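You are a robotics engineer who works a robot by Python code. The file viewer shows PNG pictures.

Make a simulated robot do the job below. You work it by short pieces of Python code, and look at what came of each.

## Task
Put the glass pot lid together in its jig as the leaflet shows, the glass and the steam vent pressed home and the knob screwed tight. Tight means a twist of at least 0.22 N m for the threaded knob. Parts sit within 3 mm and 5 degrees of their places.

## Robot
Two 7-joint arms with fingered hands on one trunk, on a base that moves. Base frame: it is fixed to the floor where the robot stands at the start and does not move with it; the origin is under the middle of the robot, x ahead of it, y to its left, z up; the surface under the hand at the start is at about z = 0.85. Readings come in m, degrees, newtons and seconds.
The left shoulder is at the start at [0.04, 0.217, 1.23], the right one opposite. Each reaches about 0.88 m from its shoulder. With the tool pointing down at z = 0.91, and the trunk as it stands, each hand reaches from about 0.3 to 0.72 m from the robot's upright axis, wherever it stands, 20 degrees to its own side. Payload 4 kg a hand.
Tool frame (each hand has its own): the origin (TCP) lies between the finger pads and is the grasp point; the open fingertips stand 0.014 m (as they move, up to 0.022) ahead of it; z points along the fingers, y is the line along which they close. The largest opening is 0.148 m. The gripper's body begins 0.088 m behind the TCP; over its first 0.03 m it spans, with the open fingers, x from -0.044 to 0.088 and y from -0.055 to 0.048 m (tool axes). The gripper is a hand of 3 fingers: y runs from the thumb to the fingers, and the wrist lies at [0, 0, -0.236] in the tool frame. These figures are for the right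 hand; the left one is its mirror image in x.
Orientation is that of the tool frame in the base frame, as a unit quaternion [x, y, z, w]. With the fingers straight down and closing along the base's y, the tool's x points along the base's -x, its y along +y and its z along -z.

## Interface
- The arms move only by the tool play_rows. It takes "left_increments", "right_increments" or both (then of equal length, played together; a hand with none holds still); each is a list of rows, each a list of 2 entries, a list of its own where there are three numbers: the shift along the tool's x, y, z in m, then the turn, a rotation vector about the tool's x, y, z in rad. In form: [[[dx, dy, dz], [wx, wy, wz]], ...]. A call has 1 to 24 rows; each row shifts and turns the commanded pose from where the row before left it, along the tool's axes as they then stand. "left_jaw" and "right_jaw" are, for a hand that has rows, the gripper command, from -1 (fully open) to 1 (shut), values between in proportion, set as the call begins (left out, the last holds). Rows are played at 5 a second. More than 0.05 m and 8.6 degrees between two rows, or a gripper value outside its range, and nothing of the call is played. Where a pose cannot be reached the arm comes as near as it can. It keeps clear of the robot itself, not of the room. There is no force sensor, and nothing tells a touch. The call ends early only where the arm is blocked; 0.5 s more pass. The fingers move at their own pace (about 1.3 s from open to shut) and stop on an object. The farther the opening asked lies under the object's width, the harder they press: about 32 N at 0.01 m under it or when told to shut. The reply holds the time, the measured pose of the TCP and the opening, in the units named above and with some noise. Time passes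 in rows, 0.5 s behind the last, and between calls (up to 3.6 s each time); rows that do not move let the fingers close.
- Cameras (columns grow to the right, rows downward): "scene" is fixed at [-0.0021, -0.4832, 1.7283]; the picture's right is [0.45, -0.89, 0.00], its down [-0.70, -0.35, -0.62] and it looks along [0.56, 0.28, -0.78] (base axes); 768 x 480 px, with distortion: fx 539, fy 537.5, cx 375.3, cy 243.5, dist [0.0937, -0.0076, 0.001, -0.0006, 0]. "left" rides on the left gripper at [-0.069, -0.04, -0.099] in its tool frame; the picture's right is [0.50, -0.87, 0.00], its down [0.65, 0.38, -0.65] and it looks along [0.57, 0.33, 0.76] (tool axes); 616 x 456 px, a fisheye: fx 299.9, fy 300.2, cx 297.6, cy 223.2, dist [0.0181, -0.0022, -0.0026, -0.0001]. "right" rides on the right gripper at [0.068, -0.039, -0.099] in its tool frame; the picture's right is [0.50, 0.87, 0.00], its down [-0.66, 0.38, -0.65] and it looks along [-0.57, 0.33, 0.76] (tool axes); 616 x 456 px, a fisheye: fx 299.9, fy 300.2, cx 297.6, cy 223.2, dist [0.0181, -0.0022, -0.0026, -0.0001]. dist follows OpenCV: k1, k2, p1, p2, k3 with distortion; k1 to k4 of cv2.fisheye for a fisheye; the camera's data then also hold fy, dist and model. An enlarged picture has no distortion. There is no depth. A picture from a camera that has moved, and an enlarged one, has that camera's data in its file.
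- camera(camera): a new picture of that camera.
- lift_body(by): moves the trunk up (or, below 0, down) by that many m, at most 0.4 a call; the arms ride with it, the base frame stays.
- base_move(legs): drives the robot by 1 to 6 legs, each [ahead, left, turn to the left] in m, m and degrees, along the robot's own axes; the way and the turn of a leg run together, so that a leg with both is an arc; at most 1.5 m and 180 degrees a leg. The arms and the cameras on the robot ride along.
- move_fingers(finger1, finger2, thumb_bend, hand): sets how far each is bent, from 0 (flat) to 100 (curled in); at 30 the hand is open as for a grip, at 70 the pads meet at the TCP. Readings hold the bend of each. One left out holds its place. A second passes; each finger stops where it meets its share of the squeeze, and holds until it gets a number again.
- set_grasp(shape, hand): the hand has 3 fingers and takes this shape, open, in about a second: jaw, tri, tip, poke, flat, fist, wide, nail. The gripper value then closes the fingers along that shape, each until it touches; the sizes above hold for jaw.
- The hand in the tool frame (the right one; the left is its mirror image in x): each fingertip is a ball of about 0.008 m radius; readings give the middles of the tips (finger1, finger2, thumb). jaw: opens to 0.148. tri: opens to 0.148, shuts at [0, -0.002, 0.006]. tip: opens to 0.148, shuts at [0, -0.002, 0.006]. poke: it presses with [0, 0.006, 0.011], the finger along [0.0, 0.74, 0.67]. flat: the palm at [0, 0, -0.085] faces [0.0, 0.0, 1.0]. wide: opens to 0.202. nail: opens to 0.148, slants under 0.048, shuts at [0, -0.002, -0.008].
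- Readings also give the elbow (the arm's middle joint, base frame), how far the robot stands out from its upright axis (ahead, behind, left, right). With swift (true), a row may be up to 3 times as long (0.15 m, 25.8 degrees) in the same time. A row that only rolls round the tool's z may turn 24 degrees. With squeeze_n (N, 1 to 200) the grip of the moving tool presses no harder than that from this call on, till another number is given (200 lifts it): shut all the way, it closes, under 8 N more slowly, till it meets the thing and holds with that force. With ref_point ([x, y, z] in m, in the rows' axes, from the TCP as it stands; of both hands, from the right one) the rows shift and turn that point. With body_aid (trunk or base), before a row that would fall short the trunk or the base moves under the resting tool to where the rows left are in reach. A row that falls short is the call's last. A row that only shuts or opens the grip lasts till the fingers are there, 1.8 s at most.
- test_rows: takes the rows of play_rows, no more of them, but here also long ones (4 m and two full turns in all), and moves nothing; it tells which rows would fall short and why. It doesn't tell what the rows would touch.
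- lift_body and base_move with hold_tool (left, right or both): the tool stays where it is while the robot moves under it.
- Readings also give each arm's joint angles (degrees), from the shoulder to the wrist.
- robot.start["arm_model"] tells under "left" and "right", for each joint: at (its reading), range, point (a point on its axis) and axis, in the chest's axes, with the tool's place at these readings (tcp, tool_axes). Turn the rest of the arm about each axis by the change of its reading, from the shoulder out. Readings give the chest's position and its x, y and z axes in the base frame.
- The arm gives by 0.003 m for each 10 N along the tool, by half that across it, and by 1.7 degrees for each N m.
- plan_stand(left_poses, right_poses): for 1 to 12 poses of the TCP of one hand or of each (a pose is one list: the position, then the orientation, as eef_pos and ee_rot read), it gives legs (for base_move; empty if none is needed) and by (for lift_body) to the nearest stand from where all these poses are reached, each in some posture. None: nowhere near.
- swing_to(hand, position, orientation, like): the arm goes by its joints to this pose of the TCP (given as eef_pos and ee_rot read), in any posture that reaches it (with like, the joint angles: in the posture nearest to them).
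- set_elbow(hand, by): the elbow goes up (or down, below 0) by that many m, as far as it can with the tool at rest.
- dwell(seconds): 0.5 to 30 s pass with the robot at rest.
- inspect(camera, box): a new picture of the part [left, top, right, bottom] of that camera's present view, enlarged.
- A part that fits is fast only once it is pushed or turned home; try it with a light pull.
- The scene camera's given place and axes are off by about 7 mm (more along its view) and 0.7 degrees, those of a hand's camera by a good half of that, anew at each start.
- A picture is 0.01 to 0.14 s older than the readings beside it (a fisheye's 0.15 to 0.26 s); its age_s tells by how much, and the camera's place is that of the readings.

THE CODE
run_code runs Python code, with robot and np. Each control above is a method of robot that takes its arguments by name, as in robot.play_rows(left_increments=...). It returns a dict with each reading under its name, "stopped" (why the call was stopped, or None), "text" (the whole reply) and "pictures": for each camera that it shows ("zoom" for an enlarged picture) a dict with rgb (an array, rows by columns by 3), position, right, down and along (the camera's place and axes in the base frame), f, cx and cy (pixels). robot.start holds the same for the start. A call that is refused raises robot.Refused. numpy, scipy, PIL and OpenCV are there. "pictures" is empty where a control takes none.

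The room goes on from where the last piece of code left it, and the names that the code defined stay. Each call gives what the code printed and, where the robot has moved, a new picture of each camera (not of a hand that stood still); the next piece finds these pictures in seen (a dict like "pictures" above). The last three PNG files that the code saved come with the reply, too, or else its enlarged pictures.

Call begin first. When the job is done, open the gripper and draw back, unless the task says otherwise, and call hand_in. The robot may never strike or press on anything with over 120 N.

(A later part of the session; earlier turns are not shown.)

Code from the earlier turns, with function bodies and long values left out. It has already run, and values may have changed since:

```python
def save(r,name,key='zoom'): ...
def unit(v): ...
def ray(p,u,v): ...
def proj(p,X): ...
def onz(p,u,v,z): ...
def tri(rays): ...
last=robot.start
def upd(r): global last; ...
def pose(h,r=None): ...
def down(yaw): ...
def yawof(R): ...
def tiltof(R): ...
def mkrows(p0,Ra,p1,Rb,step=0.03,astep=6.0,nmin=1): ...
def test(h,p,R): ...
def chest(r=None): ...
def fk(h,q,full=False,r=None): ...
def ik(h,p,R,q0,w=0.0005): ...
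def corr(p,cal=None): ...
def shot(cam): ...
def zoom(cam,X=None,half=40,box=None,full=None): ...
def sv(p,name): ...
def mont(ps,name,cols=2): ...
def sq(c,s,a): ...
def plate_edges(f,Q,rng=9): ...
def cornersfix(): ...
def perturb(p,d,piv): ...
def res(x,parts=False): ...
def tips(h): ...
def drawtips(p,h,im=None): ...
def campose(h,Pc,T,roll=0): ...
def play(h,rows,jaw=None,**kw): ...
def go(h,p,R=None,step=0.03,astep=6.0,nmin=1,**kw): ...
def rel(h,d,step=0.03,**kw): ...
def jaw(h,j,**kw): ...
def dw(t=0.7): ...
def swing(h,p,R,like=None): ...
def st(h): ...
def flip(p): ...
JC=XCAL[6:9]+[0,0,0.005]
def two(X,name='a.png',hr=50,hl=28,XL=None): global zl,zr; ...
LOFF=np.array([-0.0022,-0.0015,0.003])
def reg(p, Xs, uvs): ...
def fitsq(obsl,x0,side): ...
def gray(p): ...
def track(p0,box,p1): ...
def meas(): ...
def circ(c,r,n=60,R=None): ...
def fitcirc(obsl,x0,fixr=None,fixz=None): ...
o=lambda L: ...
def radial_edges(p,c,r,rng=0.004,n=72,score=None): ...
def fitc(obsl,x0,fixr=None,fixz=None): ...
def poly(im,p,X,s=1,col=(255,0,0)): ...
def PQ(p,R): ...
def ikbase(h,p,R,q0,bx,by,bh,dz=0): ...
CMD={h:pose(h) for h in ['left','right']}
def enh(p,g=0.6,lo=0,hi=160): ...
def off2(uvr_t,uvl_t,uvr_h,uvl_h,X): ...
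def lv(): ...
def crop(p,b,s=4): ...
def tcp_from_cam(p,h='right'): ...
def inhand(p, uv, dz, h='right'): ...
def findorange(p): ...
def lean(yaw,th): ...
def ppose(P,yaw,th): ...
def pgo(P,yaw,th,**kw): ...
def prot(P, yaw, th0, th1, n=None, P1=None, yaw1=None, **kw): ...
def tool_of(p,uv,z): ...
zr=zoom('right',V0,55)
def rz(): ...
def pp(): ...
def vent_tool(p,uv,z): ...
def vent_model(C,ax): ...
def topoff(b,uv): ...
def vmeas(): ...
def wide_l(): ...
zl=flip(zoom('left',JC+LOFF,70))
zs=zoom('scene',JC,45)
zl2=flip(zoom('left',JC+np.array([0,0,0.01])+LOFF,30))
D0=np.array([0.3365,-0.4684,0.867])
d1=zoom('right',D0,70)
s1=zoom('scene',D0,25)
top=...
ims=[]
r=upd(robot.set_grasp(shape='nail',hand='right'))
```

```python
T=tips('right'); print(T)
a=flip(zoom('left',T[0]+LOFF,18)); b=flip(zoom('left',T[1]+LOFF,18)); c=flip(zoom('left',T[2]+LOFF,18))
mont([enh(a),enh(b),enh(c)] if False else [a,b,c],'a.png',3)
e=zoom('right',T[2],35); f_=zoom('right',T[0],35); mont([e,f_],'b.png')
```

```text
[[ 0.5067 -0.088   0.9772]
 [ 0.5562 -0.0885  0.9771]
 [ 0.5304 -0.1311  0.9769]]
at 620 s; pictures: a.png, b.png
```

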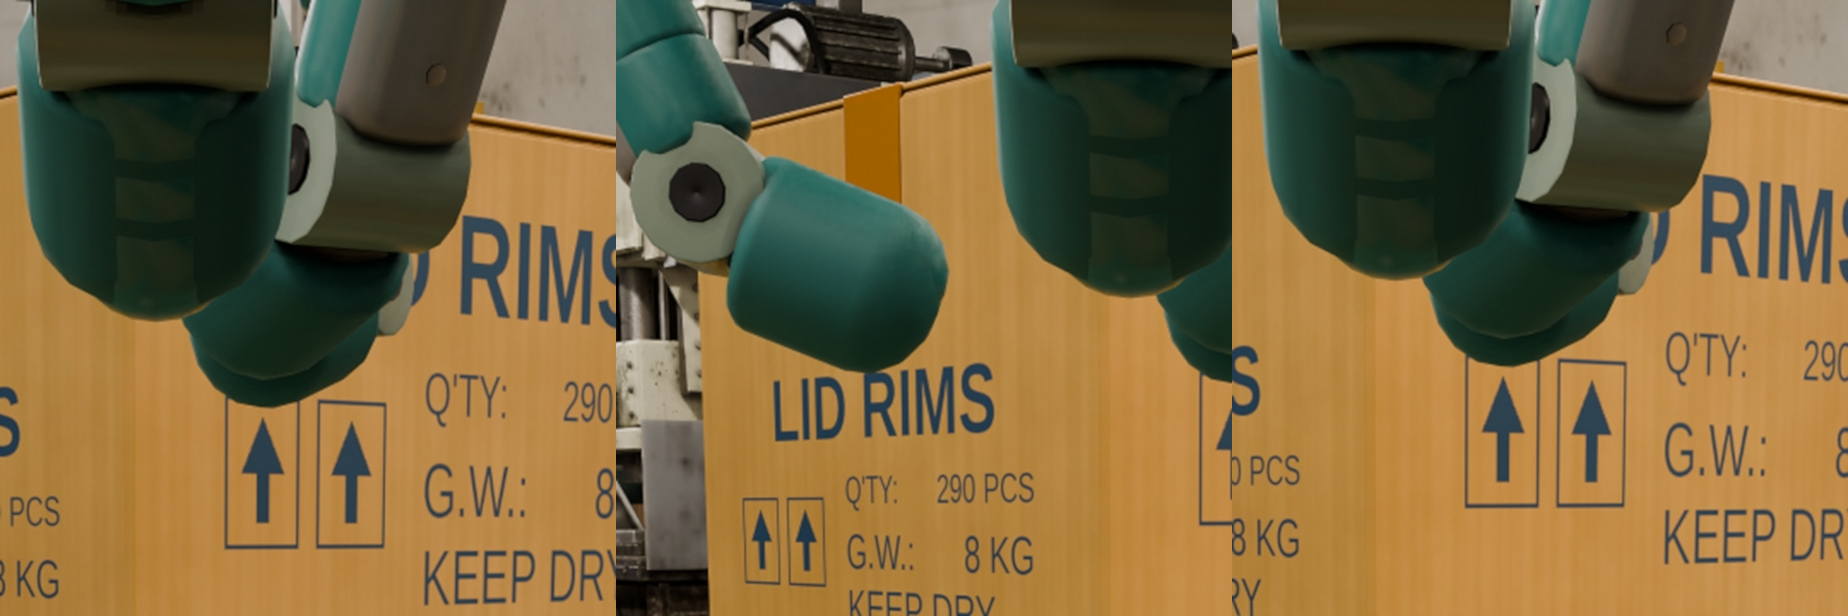

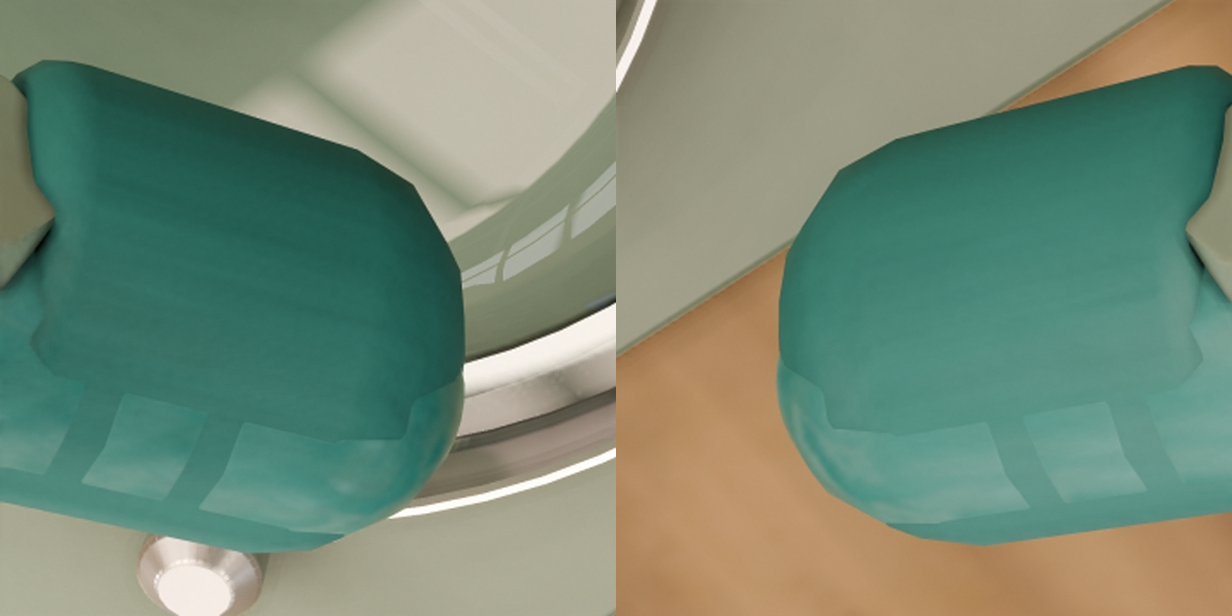

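```python
p,R=pose('right')
for im,uv,Tk in [(e,(466,330),T[2]),(f_,(778-616,340),T[0])]:
    for dz in [-0.002,0,0.002]:
        X=onz(im,*uv,Tk[2]+dz); print(dz,np.linalg.norm(X[:2]-p[:2]).round(4),np.linalg.norm(Tk[:2]-p[:2]).round(4))
ims=[]
for j in [0.25,0.28,0.31,0.34]:
    jaw('right',j); t=np.array(last['right_fingertips']); print(j,last['right_opening'],np.linalg.norm(t[:,:2],axis=1).round(4),t[:,2].round(4))
```

```text
-0.002 0.0217 0.0289
0 0.0223 0.0289
0.002 0.023 0.0289
-0.002 0.0209 0.028
0 0.0213 0.028
0.002 0.0218 0.028
0.25 0.0548 [0.0357 0.0345 0.0357] [-0.0041 -0.004  -0.0046]
0.28 0.0542 [0.0342 0.0348 0.0353] [-0.0042 -0.0054 -0.0048]
0.31 0.0506 [0.0327 0.0335 0.0335] [-0.006  -0.0063 -0.0058]
0.34 0.0502 [0.0335 0.0315 0.0321] [-0.0072 -0.0073 -0.0076]
at 625 s; pictures: scene, right
```

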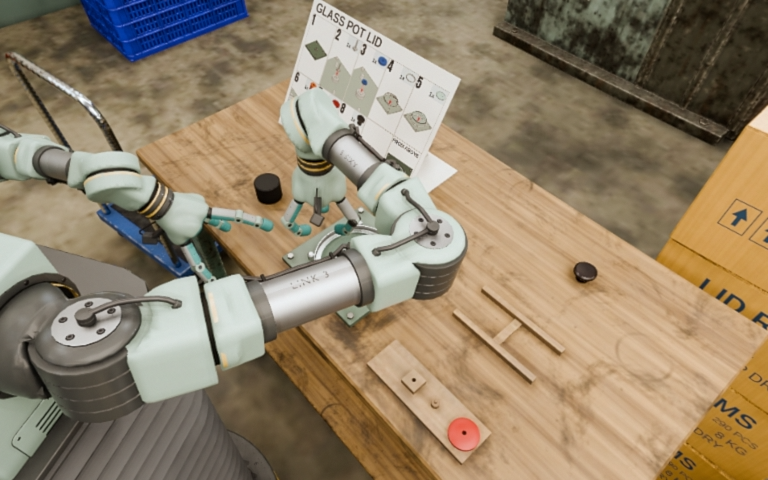

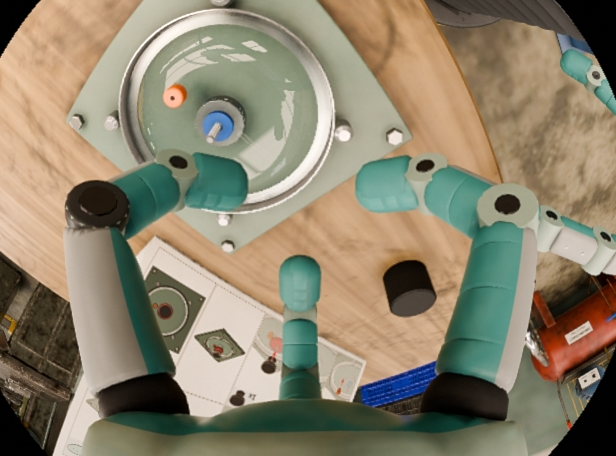

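```python
jaw('right',0.24)
D0=np.array([0.3361,-0.4650,0.866])
go('right',[D0[0],D0[1],0.97],39)
go('right',[D0[0],D0[1],0.885],39,step=0.02)
dw(0.5); st('right'); print(tips('right'))
two(D0,hr=80,hl=25)
```

```text
right [ 0.3369 -0.4652  0.8841] err mm [ 0.8 -0.2 -0.9] rot err [ 0.   0.  -0.1] yaw 38.9 open 0.0562 bend [57.0, 57.0, 45.0] J [72.2, 107.4, -99.0, 110.7, -115.6, 75.1, 43.8]
[[ 0.3005 -0.4708  0.8871]
 [ 0.3495 -0.4319  0.887 ]
 [ 0.3595 -0.4932  0.8869]]
at 632 s; pictures: scene, right, a.png
```

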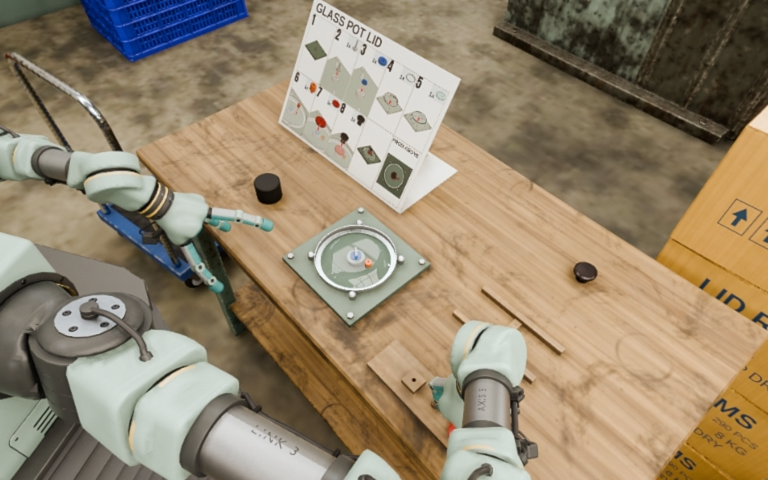

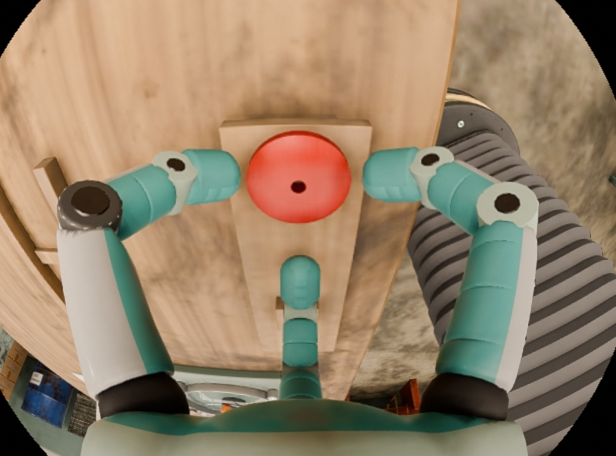

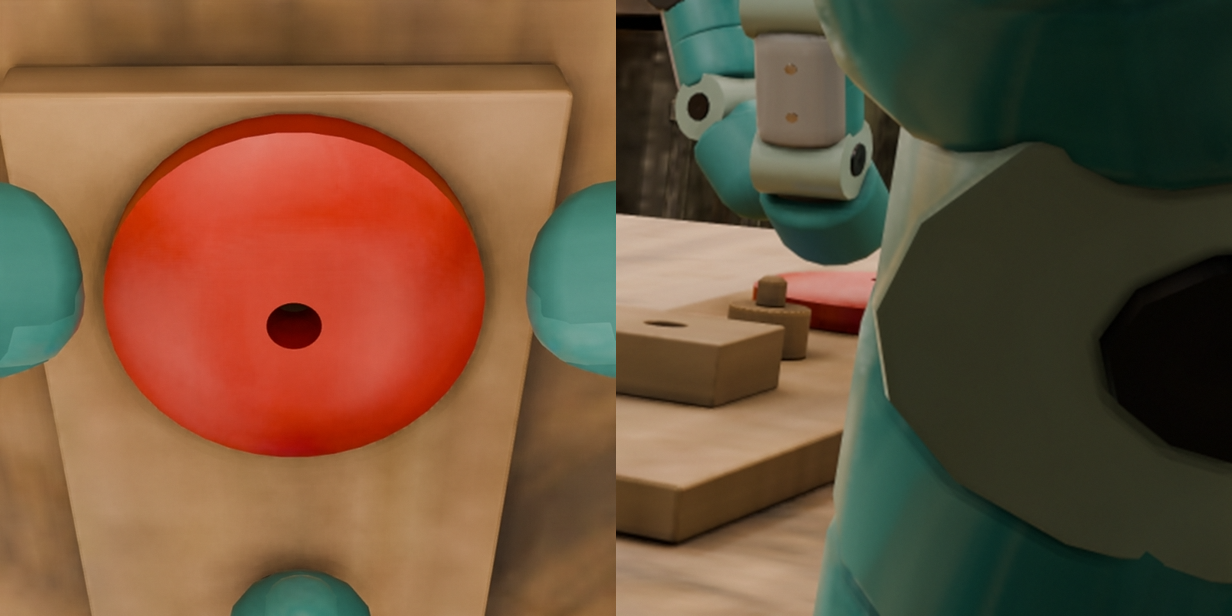

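```python
d2=zr
top2=[(104,295),(117,235),(170,173),(235,141),(295,132),(360,142),(425,178),(473,240),(485,295),(462,375),(395,433),(295,457),(200,435),(130,378)]
print(fitcirc([(d1,top),(d2,top2)],[0.336,-0.465,0.866,0.0255]))
print(tri([ray(d1,316,354.5),ray(d2,294,326)]))
for z in [0.864,0.865,0.866,0.867]:
    x,_=fitcirc([(d2,top2)],[0.336,-0.465,z,0.0255],fixz=z); print(z,x[[0,1,3]])
print(tips('left'))
```

```text
(array([ 0.3378, -0.4626,  0.8596,  0.0268]), array([-1.1 , -0.73, -0.55, -0.4 , -0.29,  0.02,  0.36,  0.32,  0.51,  0.86,  0.67,  0.09, -0.71, -1.05,  0.96,  1.02,  0.7 ,  0.5 ,  0.35,  0.02, -0.51,
       -0.74, -0.73, -0.4 , -0.34, -0.01,  0.29,  0.89]))
(array([ 0.3382, -0.462 ,  0.8616]), [0.0008, 0.0008])
0.864 [ 0.3375 -0.4657  0.026 ]
0.865 [ 0.3373 -0.4663  0.0258]
0.866 [ 0.3371 -0.4669  0.0256]
0.867 [ 0.3369 -0.4675  0.0253]
[[ 0.3664  0.0247  0.8952]
 [ 0.4765 -0.0187  0.9736]
 [ 0.4876  0.1     0.8954]]
at 632 s; pictures: none, as the robot has not moved
```

```python
r=upd(robot.move_fingers(finger1=18,hand='left')); print(tips('left'))
print(tcp_from_cam(d2))
two(D0,hr=80,hl=25)
```

```text
[[ 0.3515  0.026   0.896 ]
 [ 0.4764 -0.0187  0.9736]
 [ 0.4875  0.1     0.8954]]
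[ 0.336  -0.4656  0.8842]
at 633 s; pictures: scene, left, a.png
```

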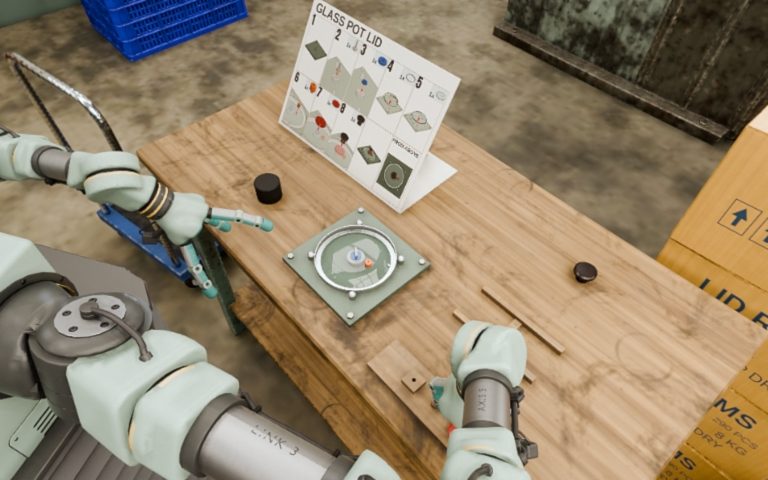

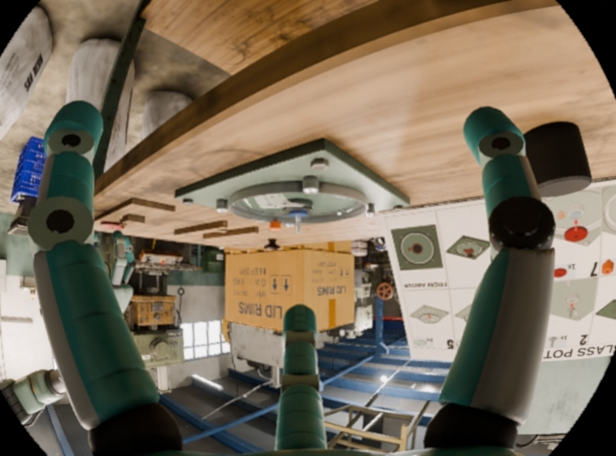

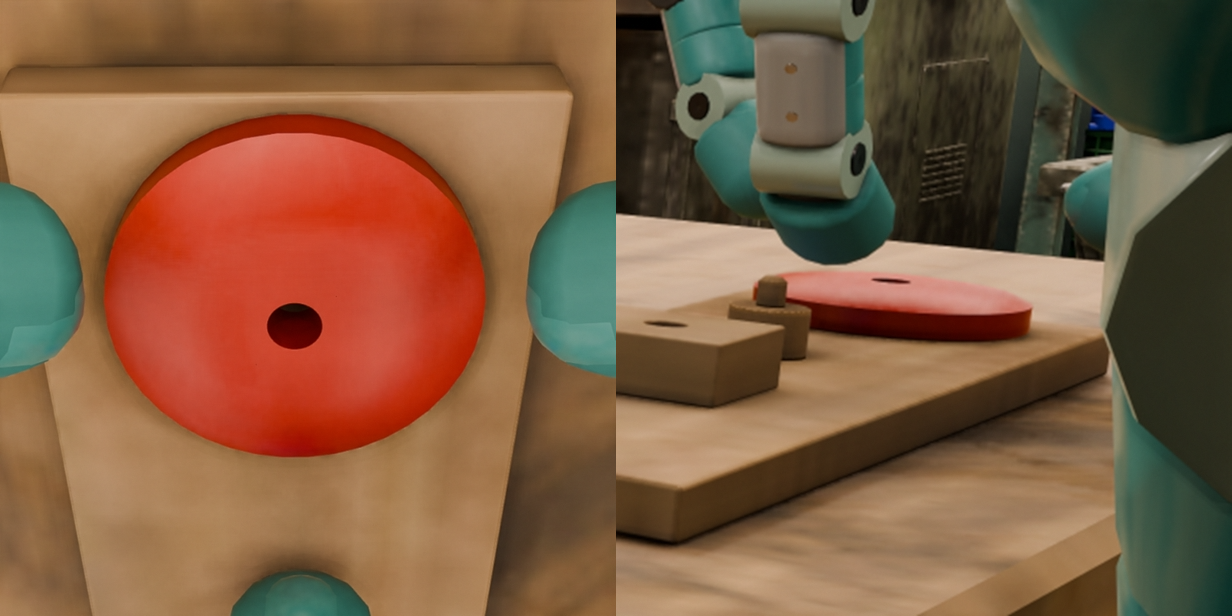

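```python
rel('right',[0.001,-0.0008,0]); rel('right',[0,0,-0.015],step=0.004); dw(0.4); st('right'); print(tips('right'))
two(D0,hr=90,hl=25)
```

```text
Traceback (most recent call last):
  File "code122", line 1, in <module>
    rel('right',[0.001,-0.0008,0]); rel('right',[0,0,-0.015],step=0.004); dw(0.4); st('right'); print(tips('right'))
                                                                          ~~^^^^^
  File "code17", line 25, in dw
    def dw(t=0.7): upd(robot.dwell(seconds=t))
                       ~~~~~~~~~~~^^^^^^^^^^^
Refused: 0.4 is not a number from 0.5 to 30
at 635 s; pictures: scene, right
```

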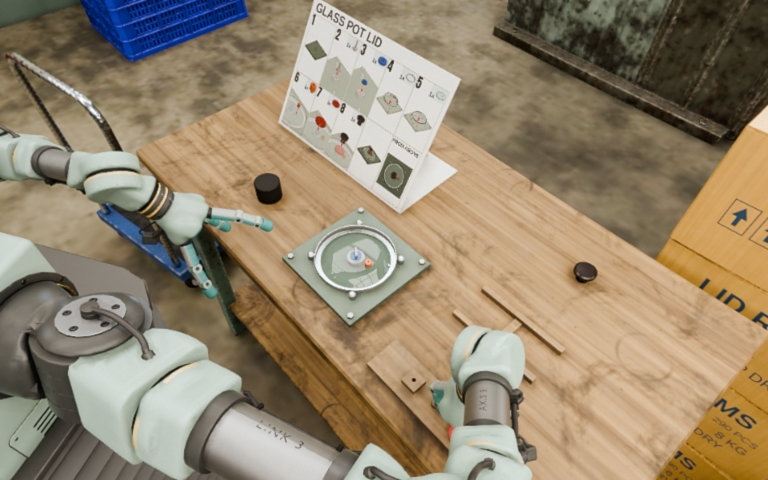

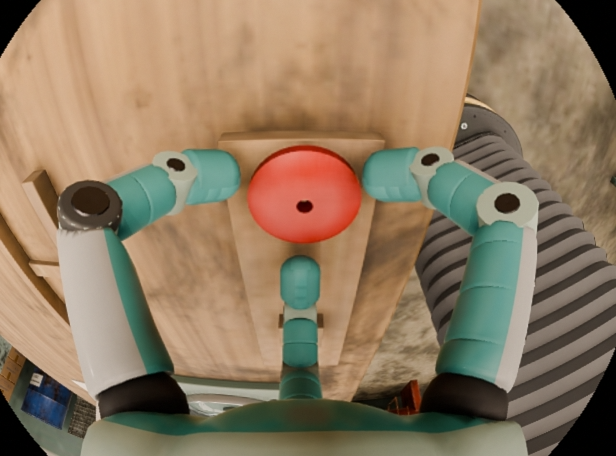

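```python
dw(0.5); st('right'); print(tips('right'))
two(D0,hr=90,hl=25)
```

```text
right [ 0.3381 -0.4666  0.8708] err mm [ 1.  -0.8  0.8] rot err [ 0.   0.  -0.1] yaw 38.9 open 0.0562 bend [57.0, 57.0, 45.0] J [71.9, 106.0, -101.3, 109.3, -115.2, 71.9, 45.0]
[[ 0.3017 -0.4722  0.8738]
 [ 0.3503 -0.4332  0.8743]
 [ 0.3607 -0.4946  0.8736]]
at 635 s; pictures: scene, a.png
```

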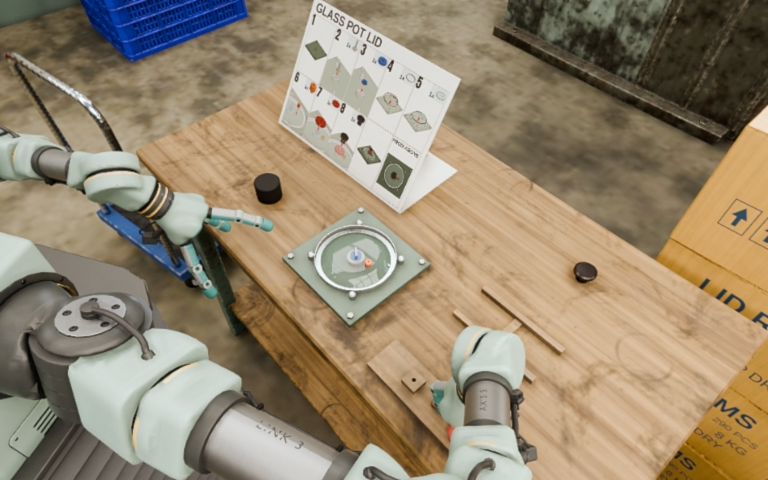

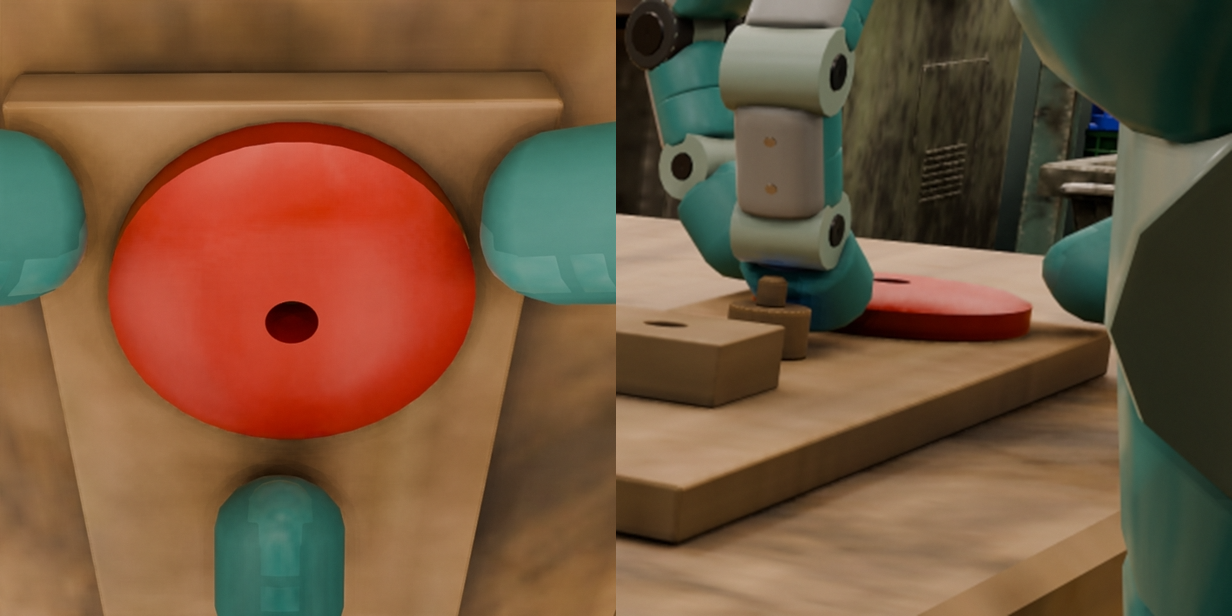

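```python
rel('right',[-0.0009,0.0003,-0.0035],step=0.002); 
go('right',CMD['right'][0]+np.array([0,0,-0.003]),None,step=0.001,jaw=0.31,squeeze_n=5)
dw(0.6); st('right'); print(CMD['right'][0]); print(tips('right'))
two(D0,hr=90,hl=25)
```

```text
right [ 0.3361 -0.4668  0.863 ] err mm [-0.1 -1.3 -0.5] rot err [ 0.   0.  -0.1] yaw 38.9 open 0.0506 bend [60.0, 60.0, 49.0] J [71.7, 105.8, -102.5, 109.1, -115.1, 70.3, 45.9]
[ 0.3362 -0.4655  0.8635]
[[ 0.3041 -0.4711  0.8688]
 [ 0.3483 -0.4365  0.8695]
 [ 0.3574 -0.4928  0.8687]]
at 638 s; pictures: scene, right, a.png
```

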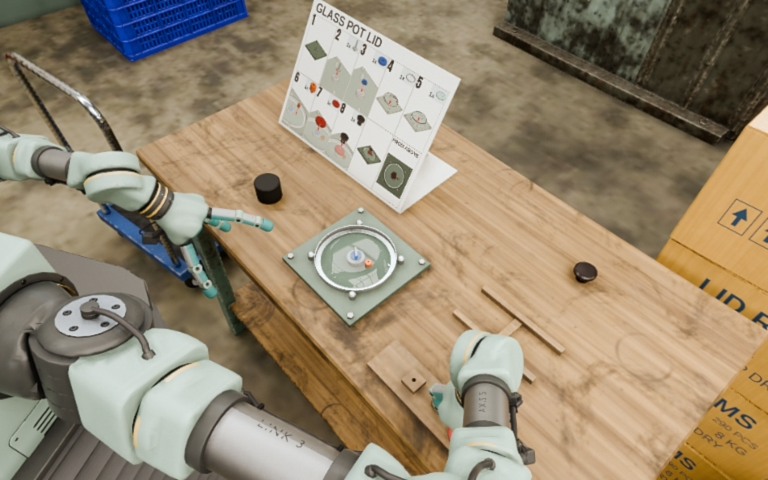

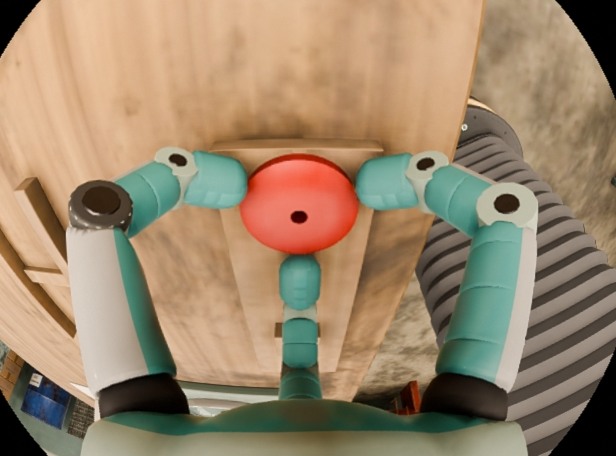

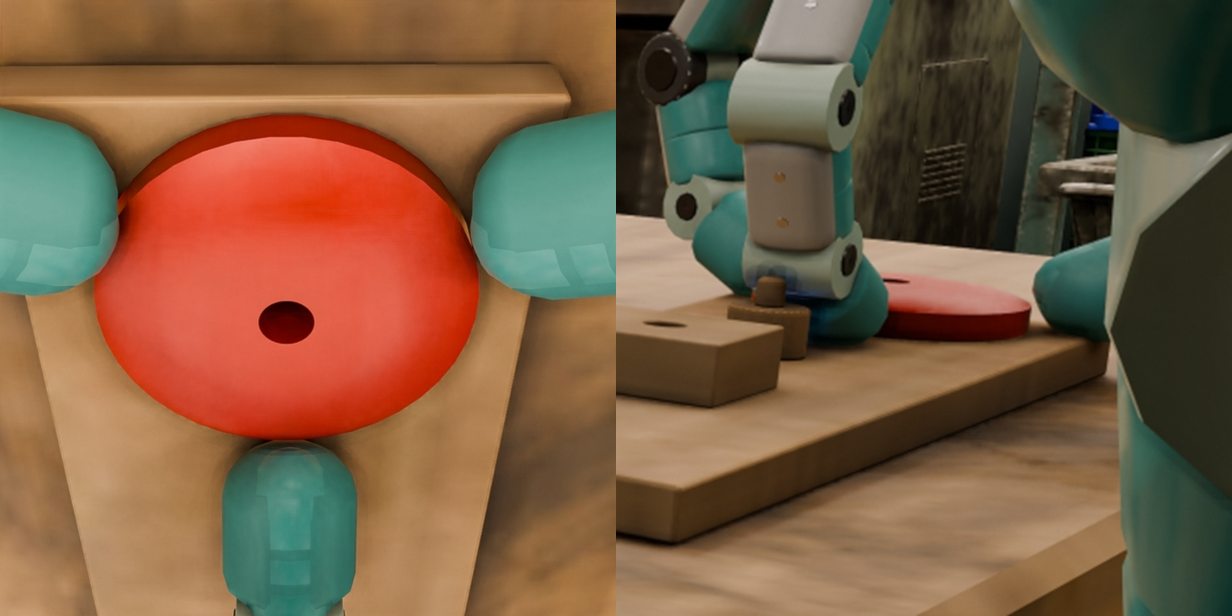

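```python
go('right',CMD['right'][0]+np.array([0,0,-0.002]),None,step=0.001,jaw=1,squeeze_n=5)
dw(1.2); st('right'); print(CMD['right'][0]); print(tips('right'))
two(D0,hr=90,hl=25)
```

```text
right [ 0.3347 -0.4664  0.8628] err mm [-1.5 -0.9  1.3] rot err [ 0.   0.  -0.1] yaw 38.9 open 0.0457 bend [63.0, 63.0, 51.0] J [74.9, 105.8, -105.1, 108.9, -115.9, 71.1, 45.4]
[ 0.3362 -0.4655  0.8615]
[[ 0.3066 -0.4711  0.8717]
 [ 0.3453 -0.4401  0.8712]
 [ 0.3539 -0.4905  0.8699]]
at 640 s; pictures: scene, right, a.png
```

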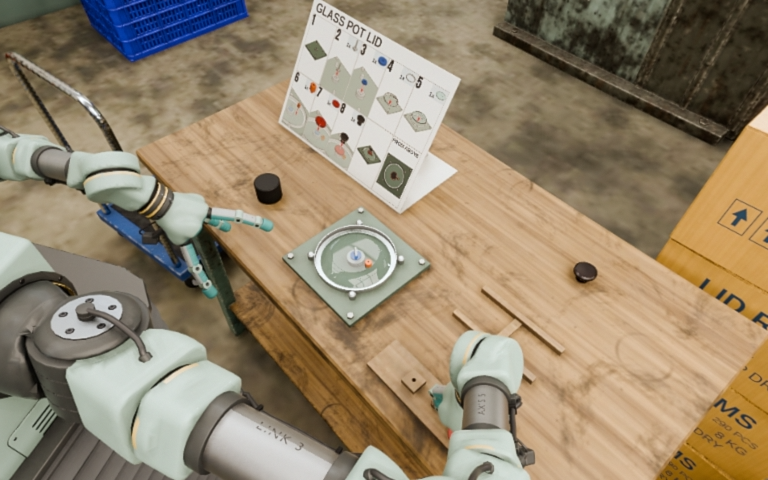

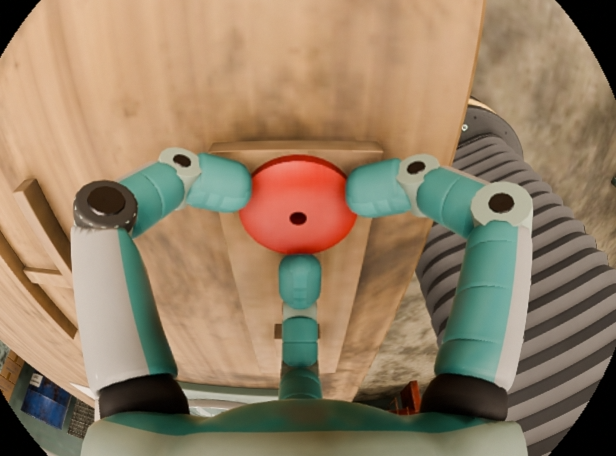

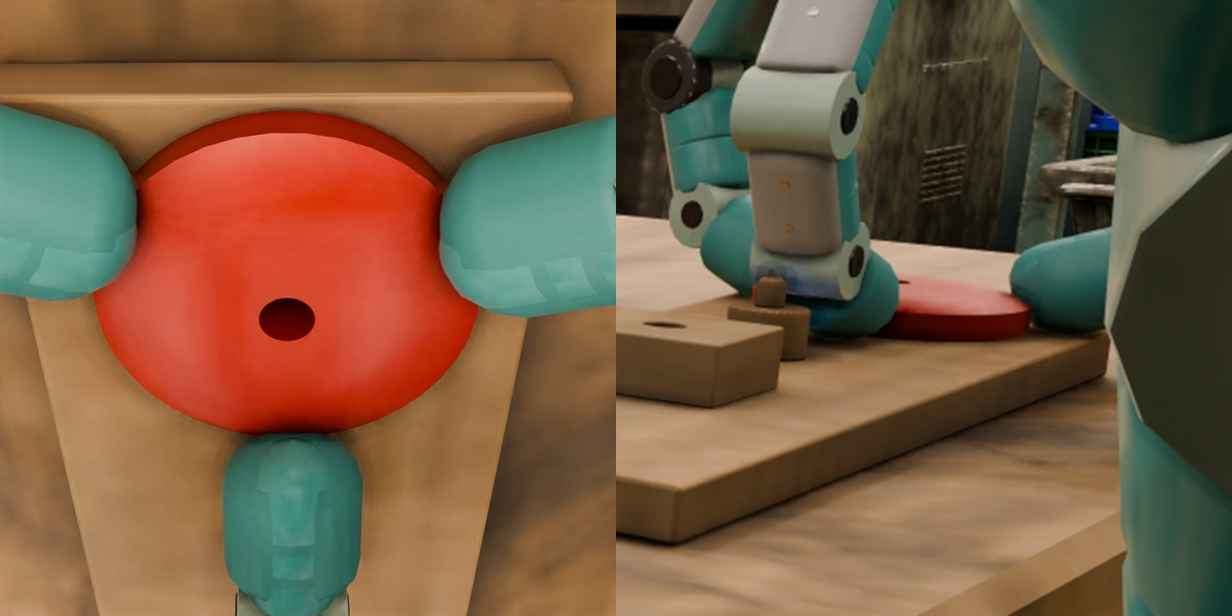

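```python
rel('right',[0,0,0.004],step=0.002); st('right')
a,b=two(D0,hr=90,hl=25)
dw(2.0); st('right')
c,d=two(D0,hr=90,hl=25)
mont([a,b,c,d],'a.png')
```

```text
right [ 0.3376 -0.4664  0.8664] err mm [ 1.4 -0.9  0.9] rot err [ 0.   0.  -0.1] yaw 38.9 open 0.0452 bend [64.0, 63.0, 51.0] J [74.8, 106.0, -104.5, 109.1, -116.0, 71.7, 45.1]
right [ 0.3375 -0.4665  0.8666] err mm [ 1.3 -1.   1.1] rot err [ 0.   0.  -0.1] yaw 38.9 open 0.0446 bend [64.0, 63.0, 50.0] J [74.7, 106.0, -104.5, 109.1, -116.0, 71.7, 45.1]
at 643 s; pictures: scene, a.png
```

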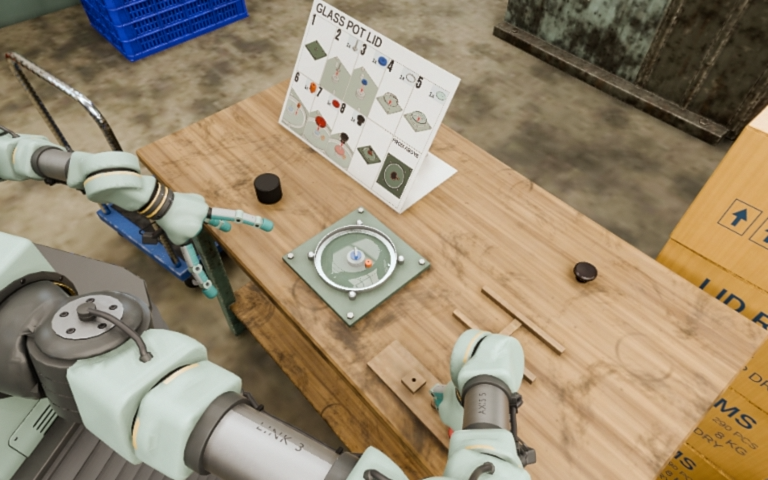

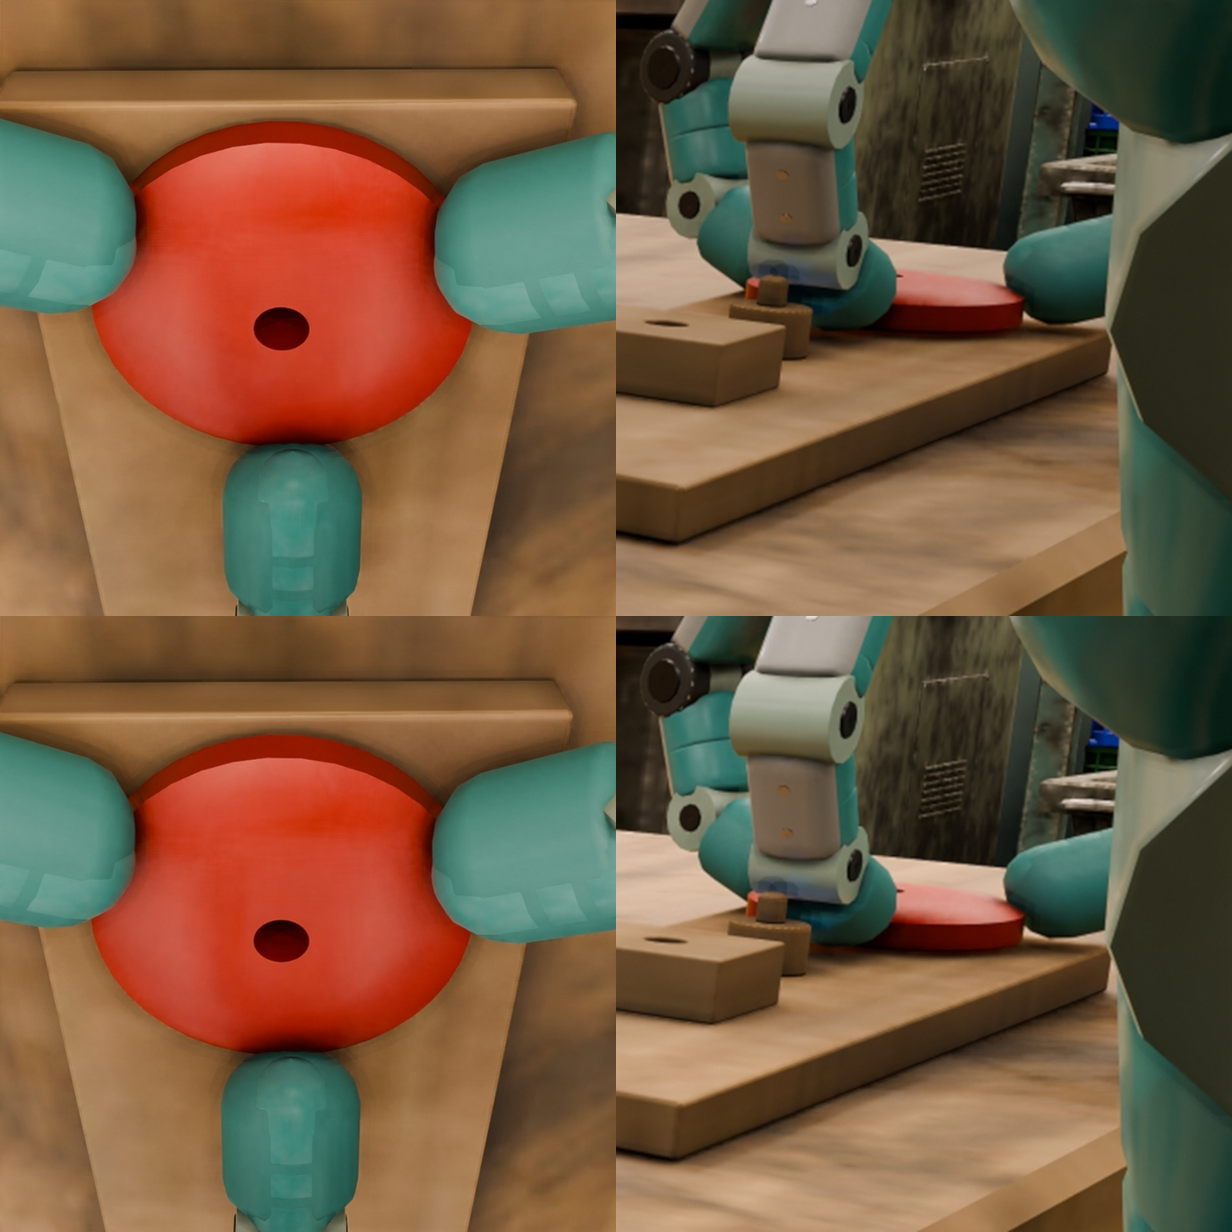

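```python
for i in range(4):
    dw(1.0); print(last['clock'],last['right_opening'],np.array(last['right_fingertips'])[:,2])
e,f_=two(D0,hr=90,hl=25)
mont([c,d,e,f_],'a.png')
```

```text
643.5 0.0446 [-0.0087 -0.0079 -0.0071]
644.5 0.0446 [-0.0087 -0.0079 -0.0071]
645.5 0.0446 [-0.0087 -0.0079 -0.0071]
646.5 0.0446 [-0.0087 -0.0079 -0.0071]
at 647 s; pictures: scene, a.png
```

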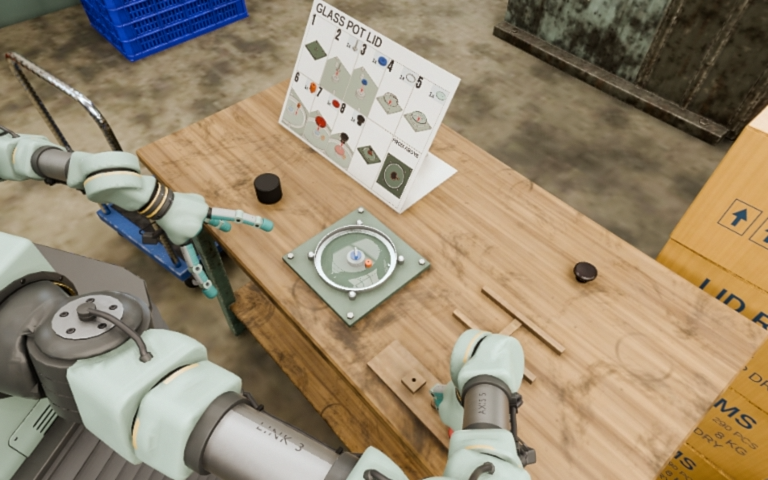

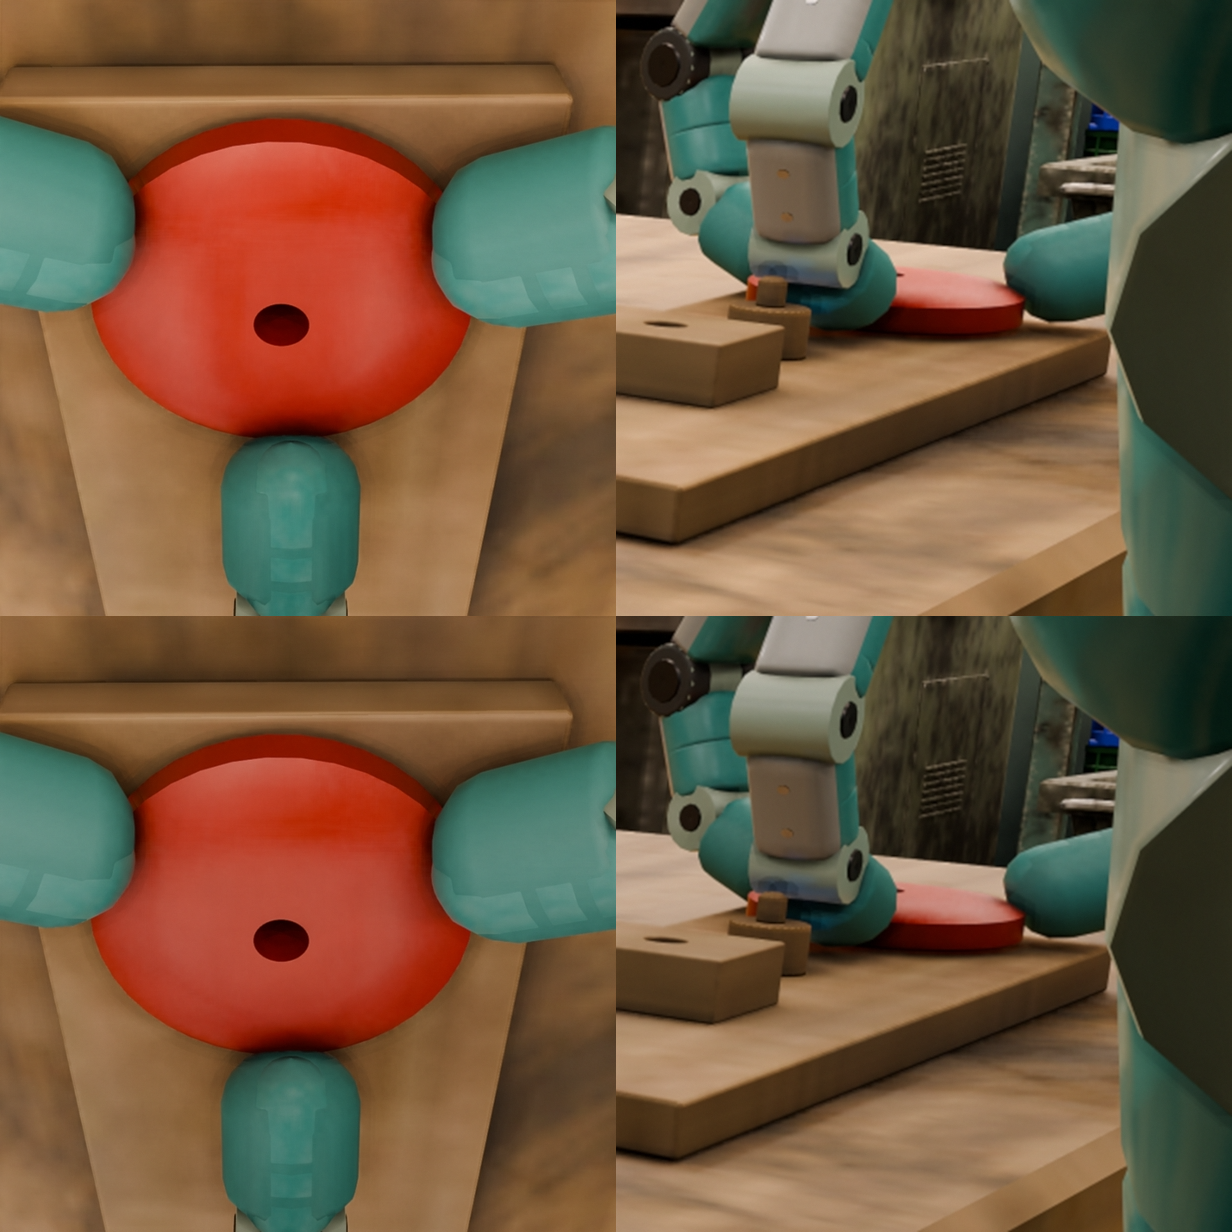

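```python
rel('right',[0,0,0.0175],step=0.005); st('right')
p=CMD['right'][0]
if last['right_opening']>0.042:
    go('right',[0.378,-0.361,p[2]],39,step=0.008); st('right')
VB=np.array([0.378,-0.361,0.873])
two(VB,hr=100,hl=30)
```

```text
right [ 0.3369 -0.4662  0.8834] err mm [ 0.7 -0.7  0.4] rot err [-0.11 -0.04 -0.1 ] yaw 38.9 open 0.0446 bend [64.0, 63.0, 50.0] J [74.3, 107.2, -100.9, 110.3, -116.2, 75.4, 43.6]
right [ 0.3769 -0.3619  0.8831] err mm [-1.1 -0.9  0.1] rot err [-0.15  0.07 -0.1 ] yaw 38.9 open 0.0446 bend [64.0, 63.0, 50.0] J [73.2, 96.6, -97.3, 121.6, -124.9, 81.2, 64.8]
at 651 s; pictures: scene, right, a.png
```

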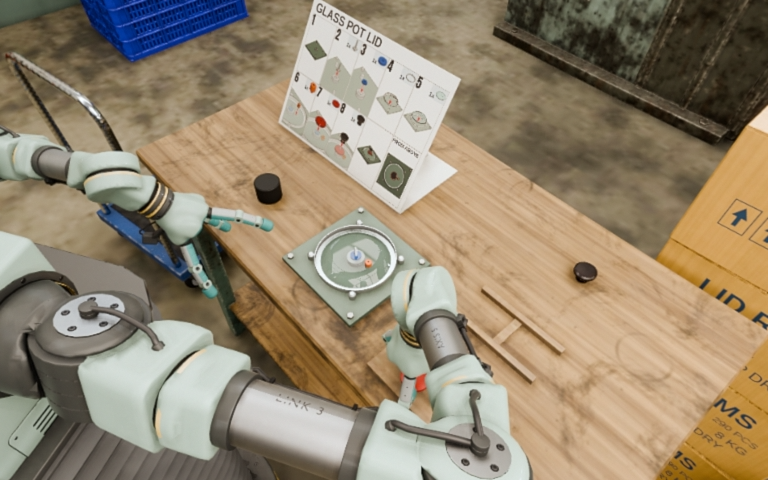

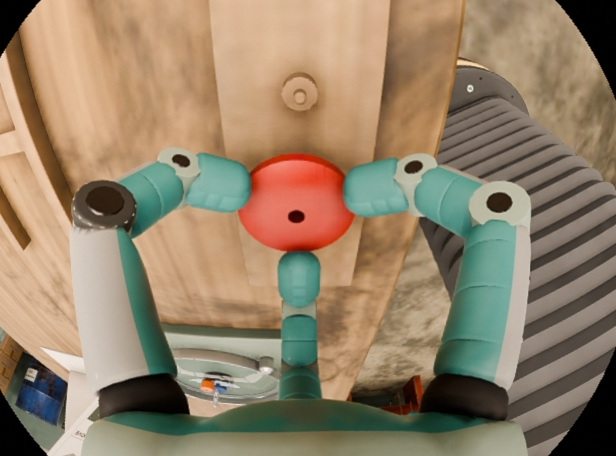

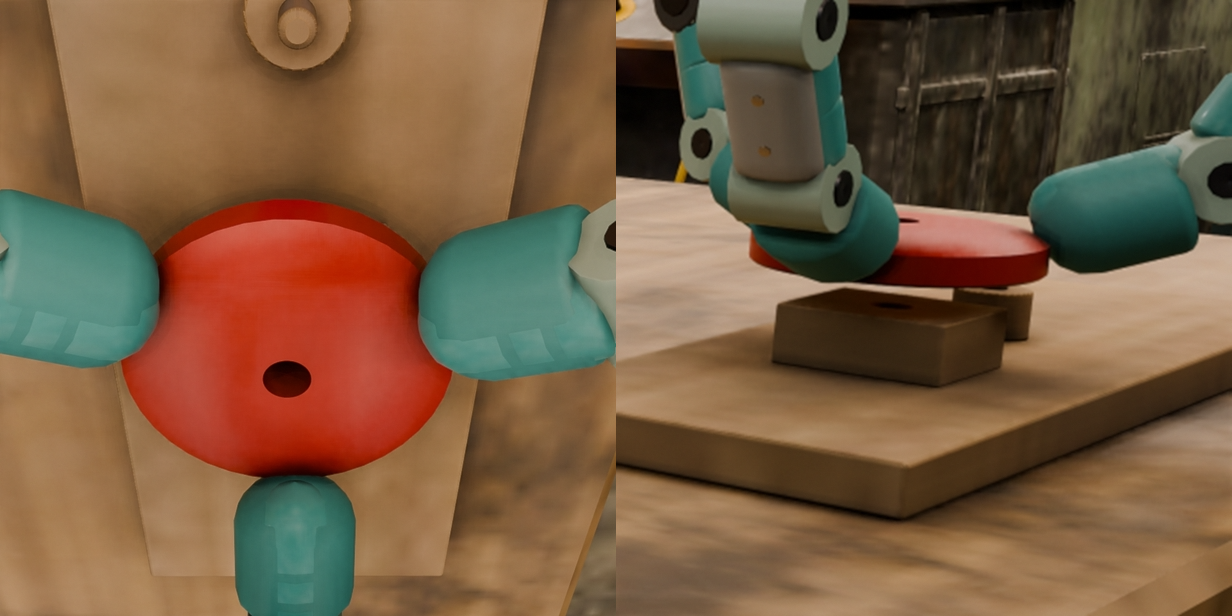

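```python
rel('right',[0,0,-0.0068],step=0.002); st('right')
a,b=two(VB,hr=100,hl=30)
jaw('right',0.3); st('right')
rel('right',[0,0,-0.003],step=0.002)
c,d=two(VB,hr=100,hl=30)
mont([a,b,c,d],'a.png')
```

```text
right [ 0.3767 -0.3623  0.8772] err mm [-1.3 -1.3  1. ] rot err [-0.11 -0.04 -0.1 ] yaw 38.9 open 0.0446 bend [64.0, 63.0, 50.0] J [72.6, 96.1, -98.1, 121.3, -125.1, 79.6, 65.8]
right [ 0.3767 -0.3623  0.8773] err mm [-1.3 -1.3  1.1] rot err [-0.11 -0.04 -0.1 ] yaw 38.9 open 0.0508 bend [59.0, 59.0, 48.0] J [72.6, 96.1, -98.1, 121.3, -125.1, 79.6, 65.9]
at 655 s; pictures: scene, right, a.png
```

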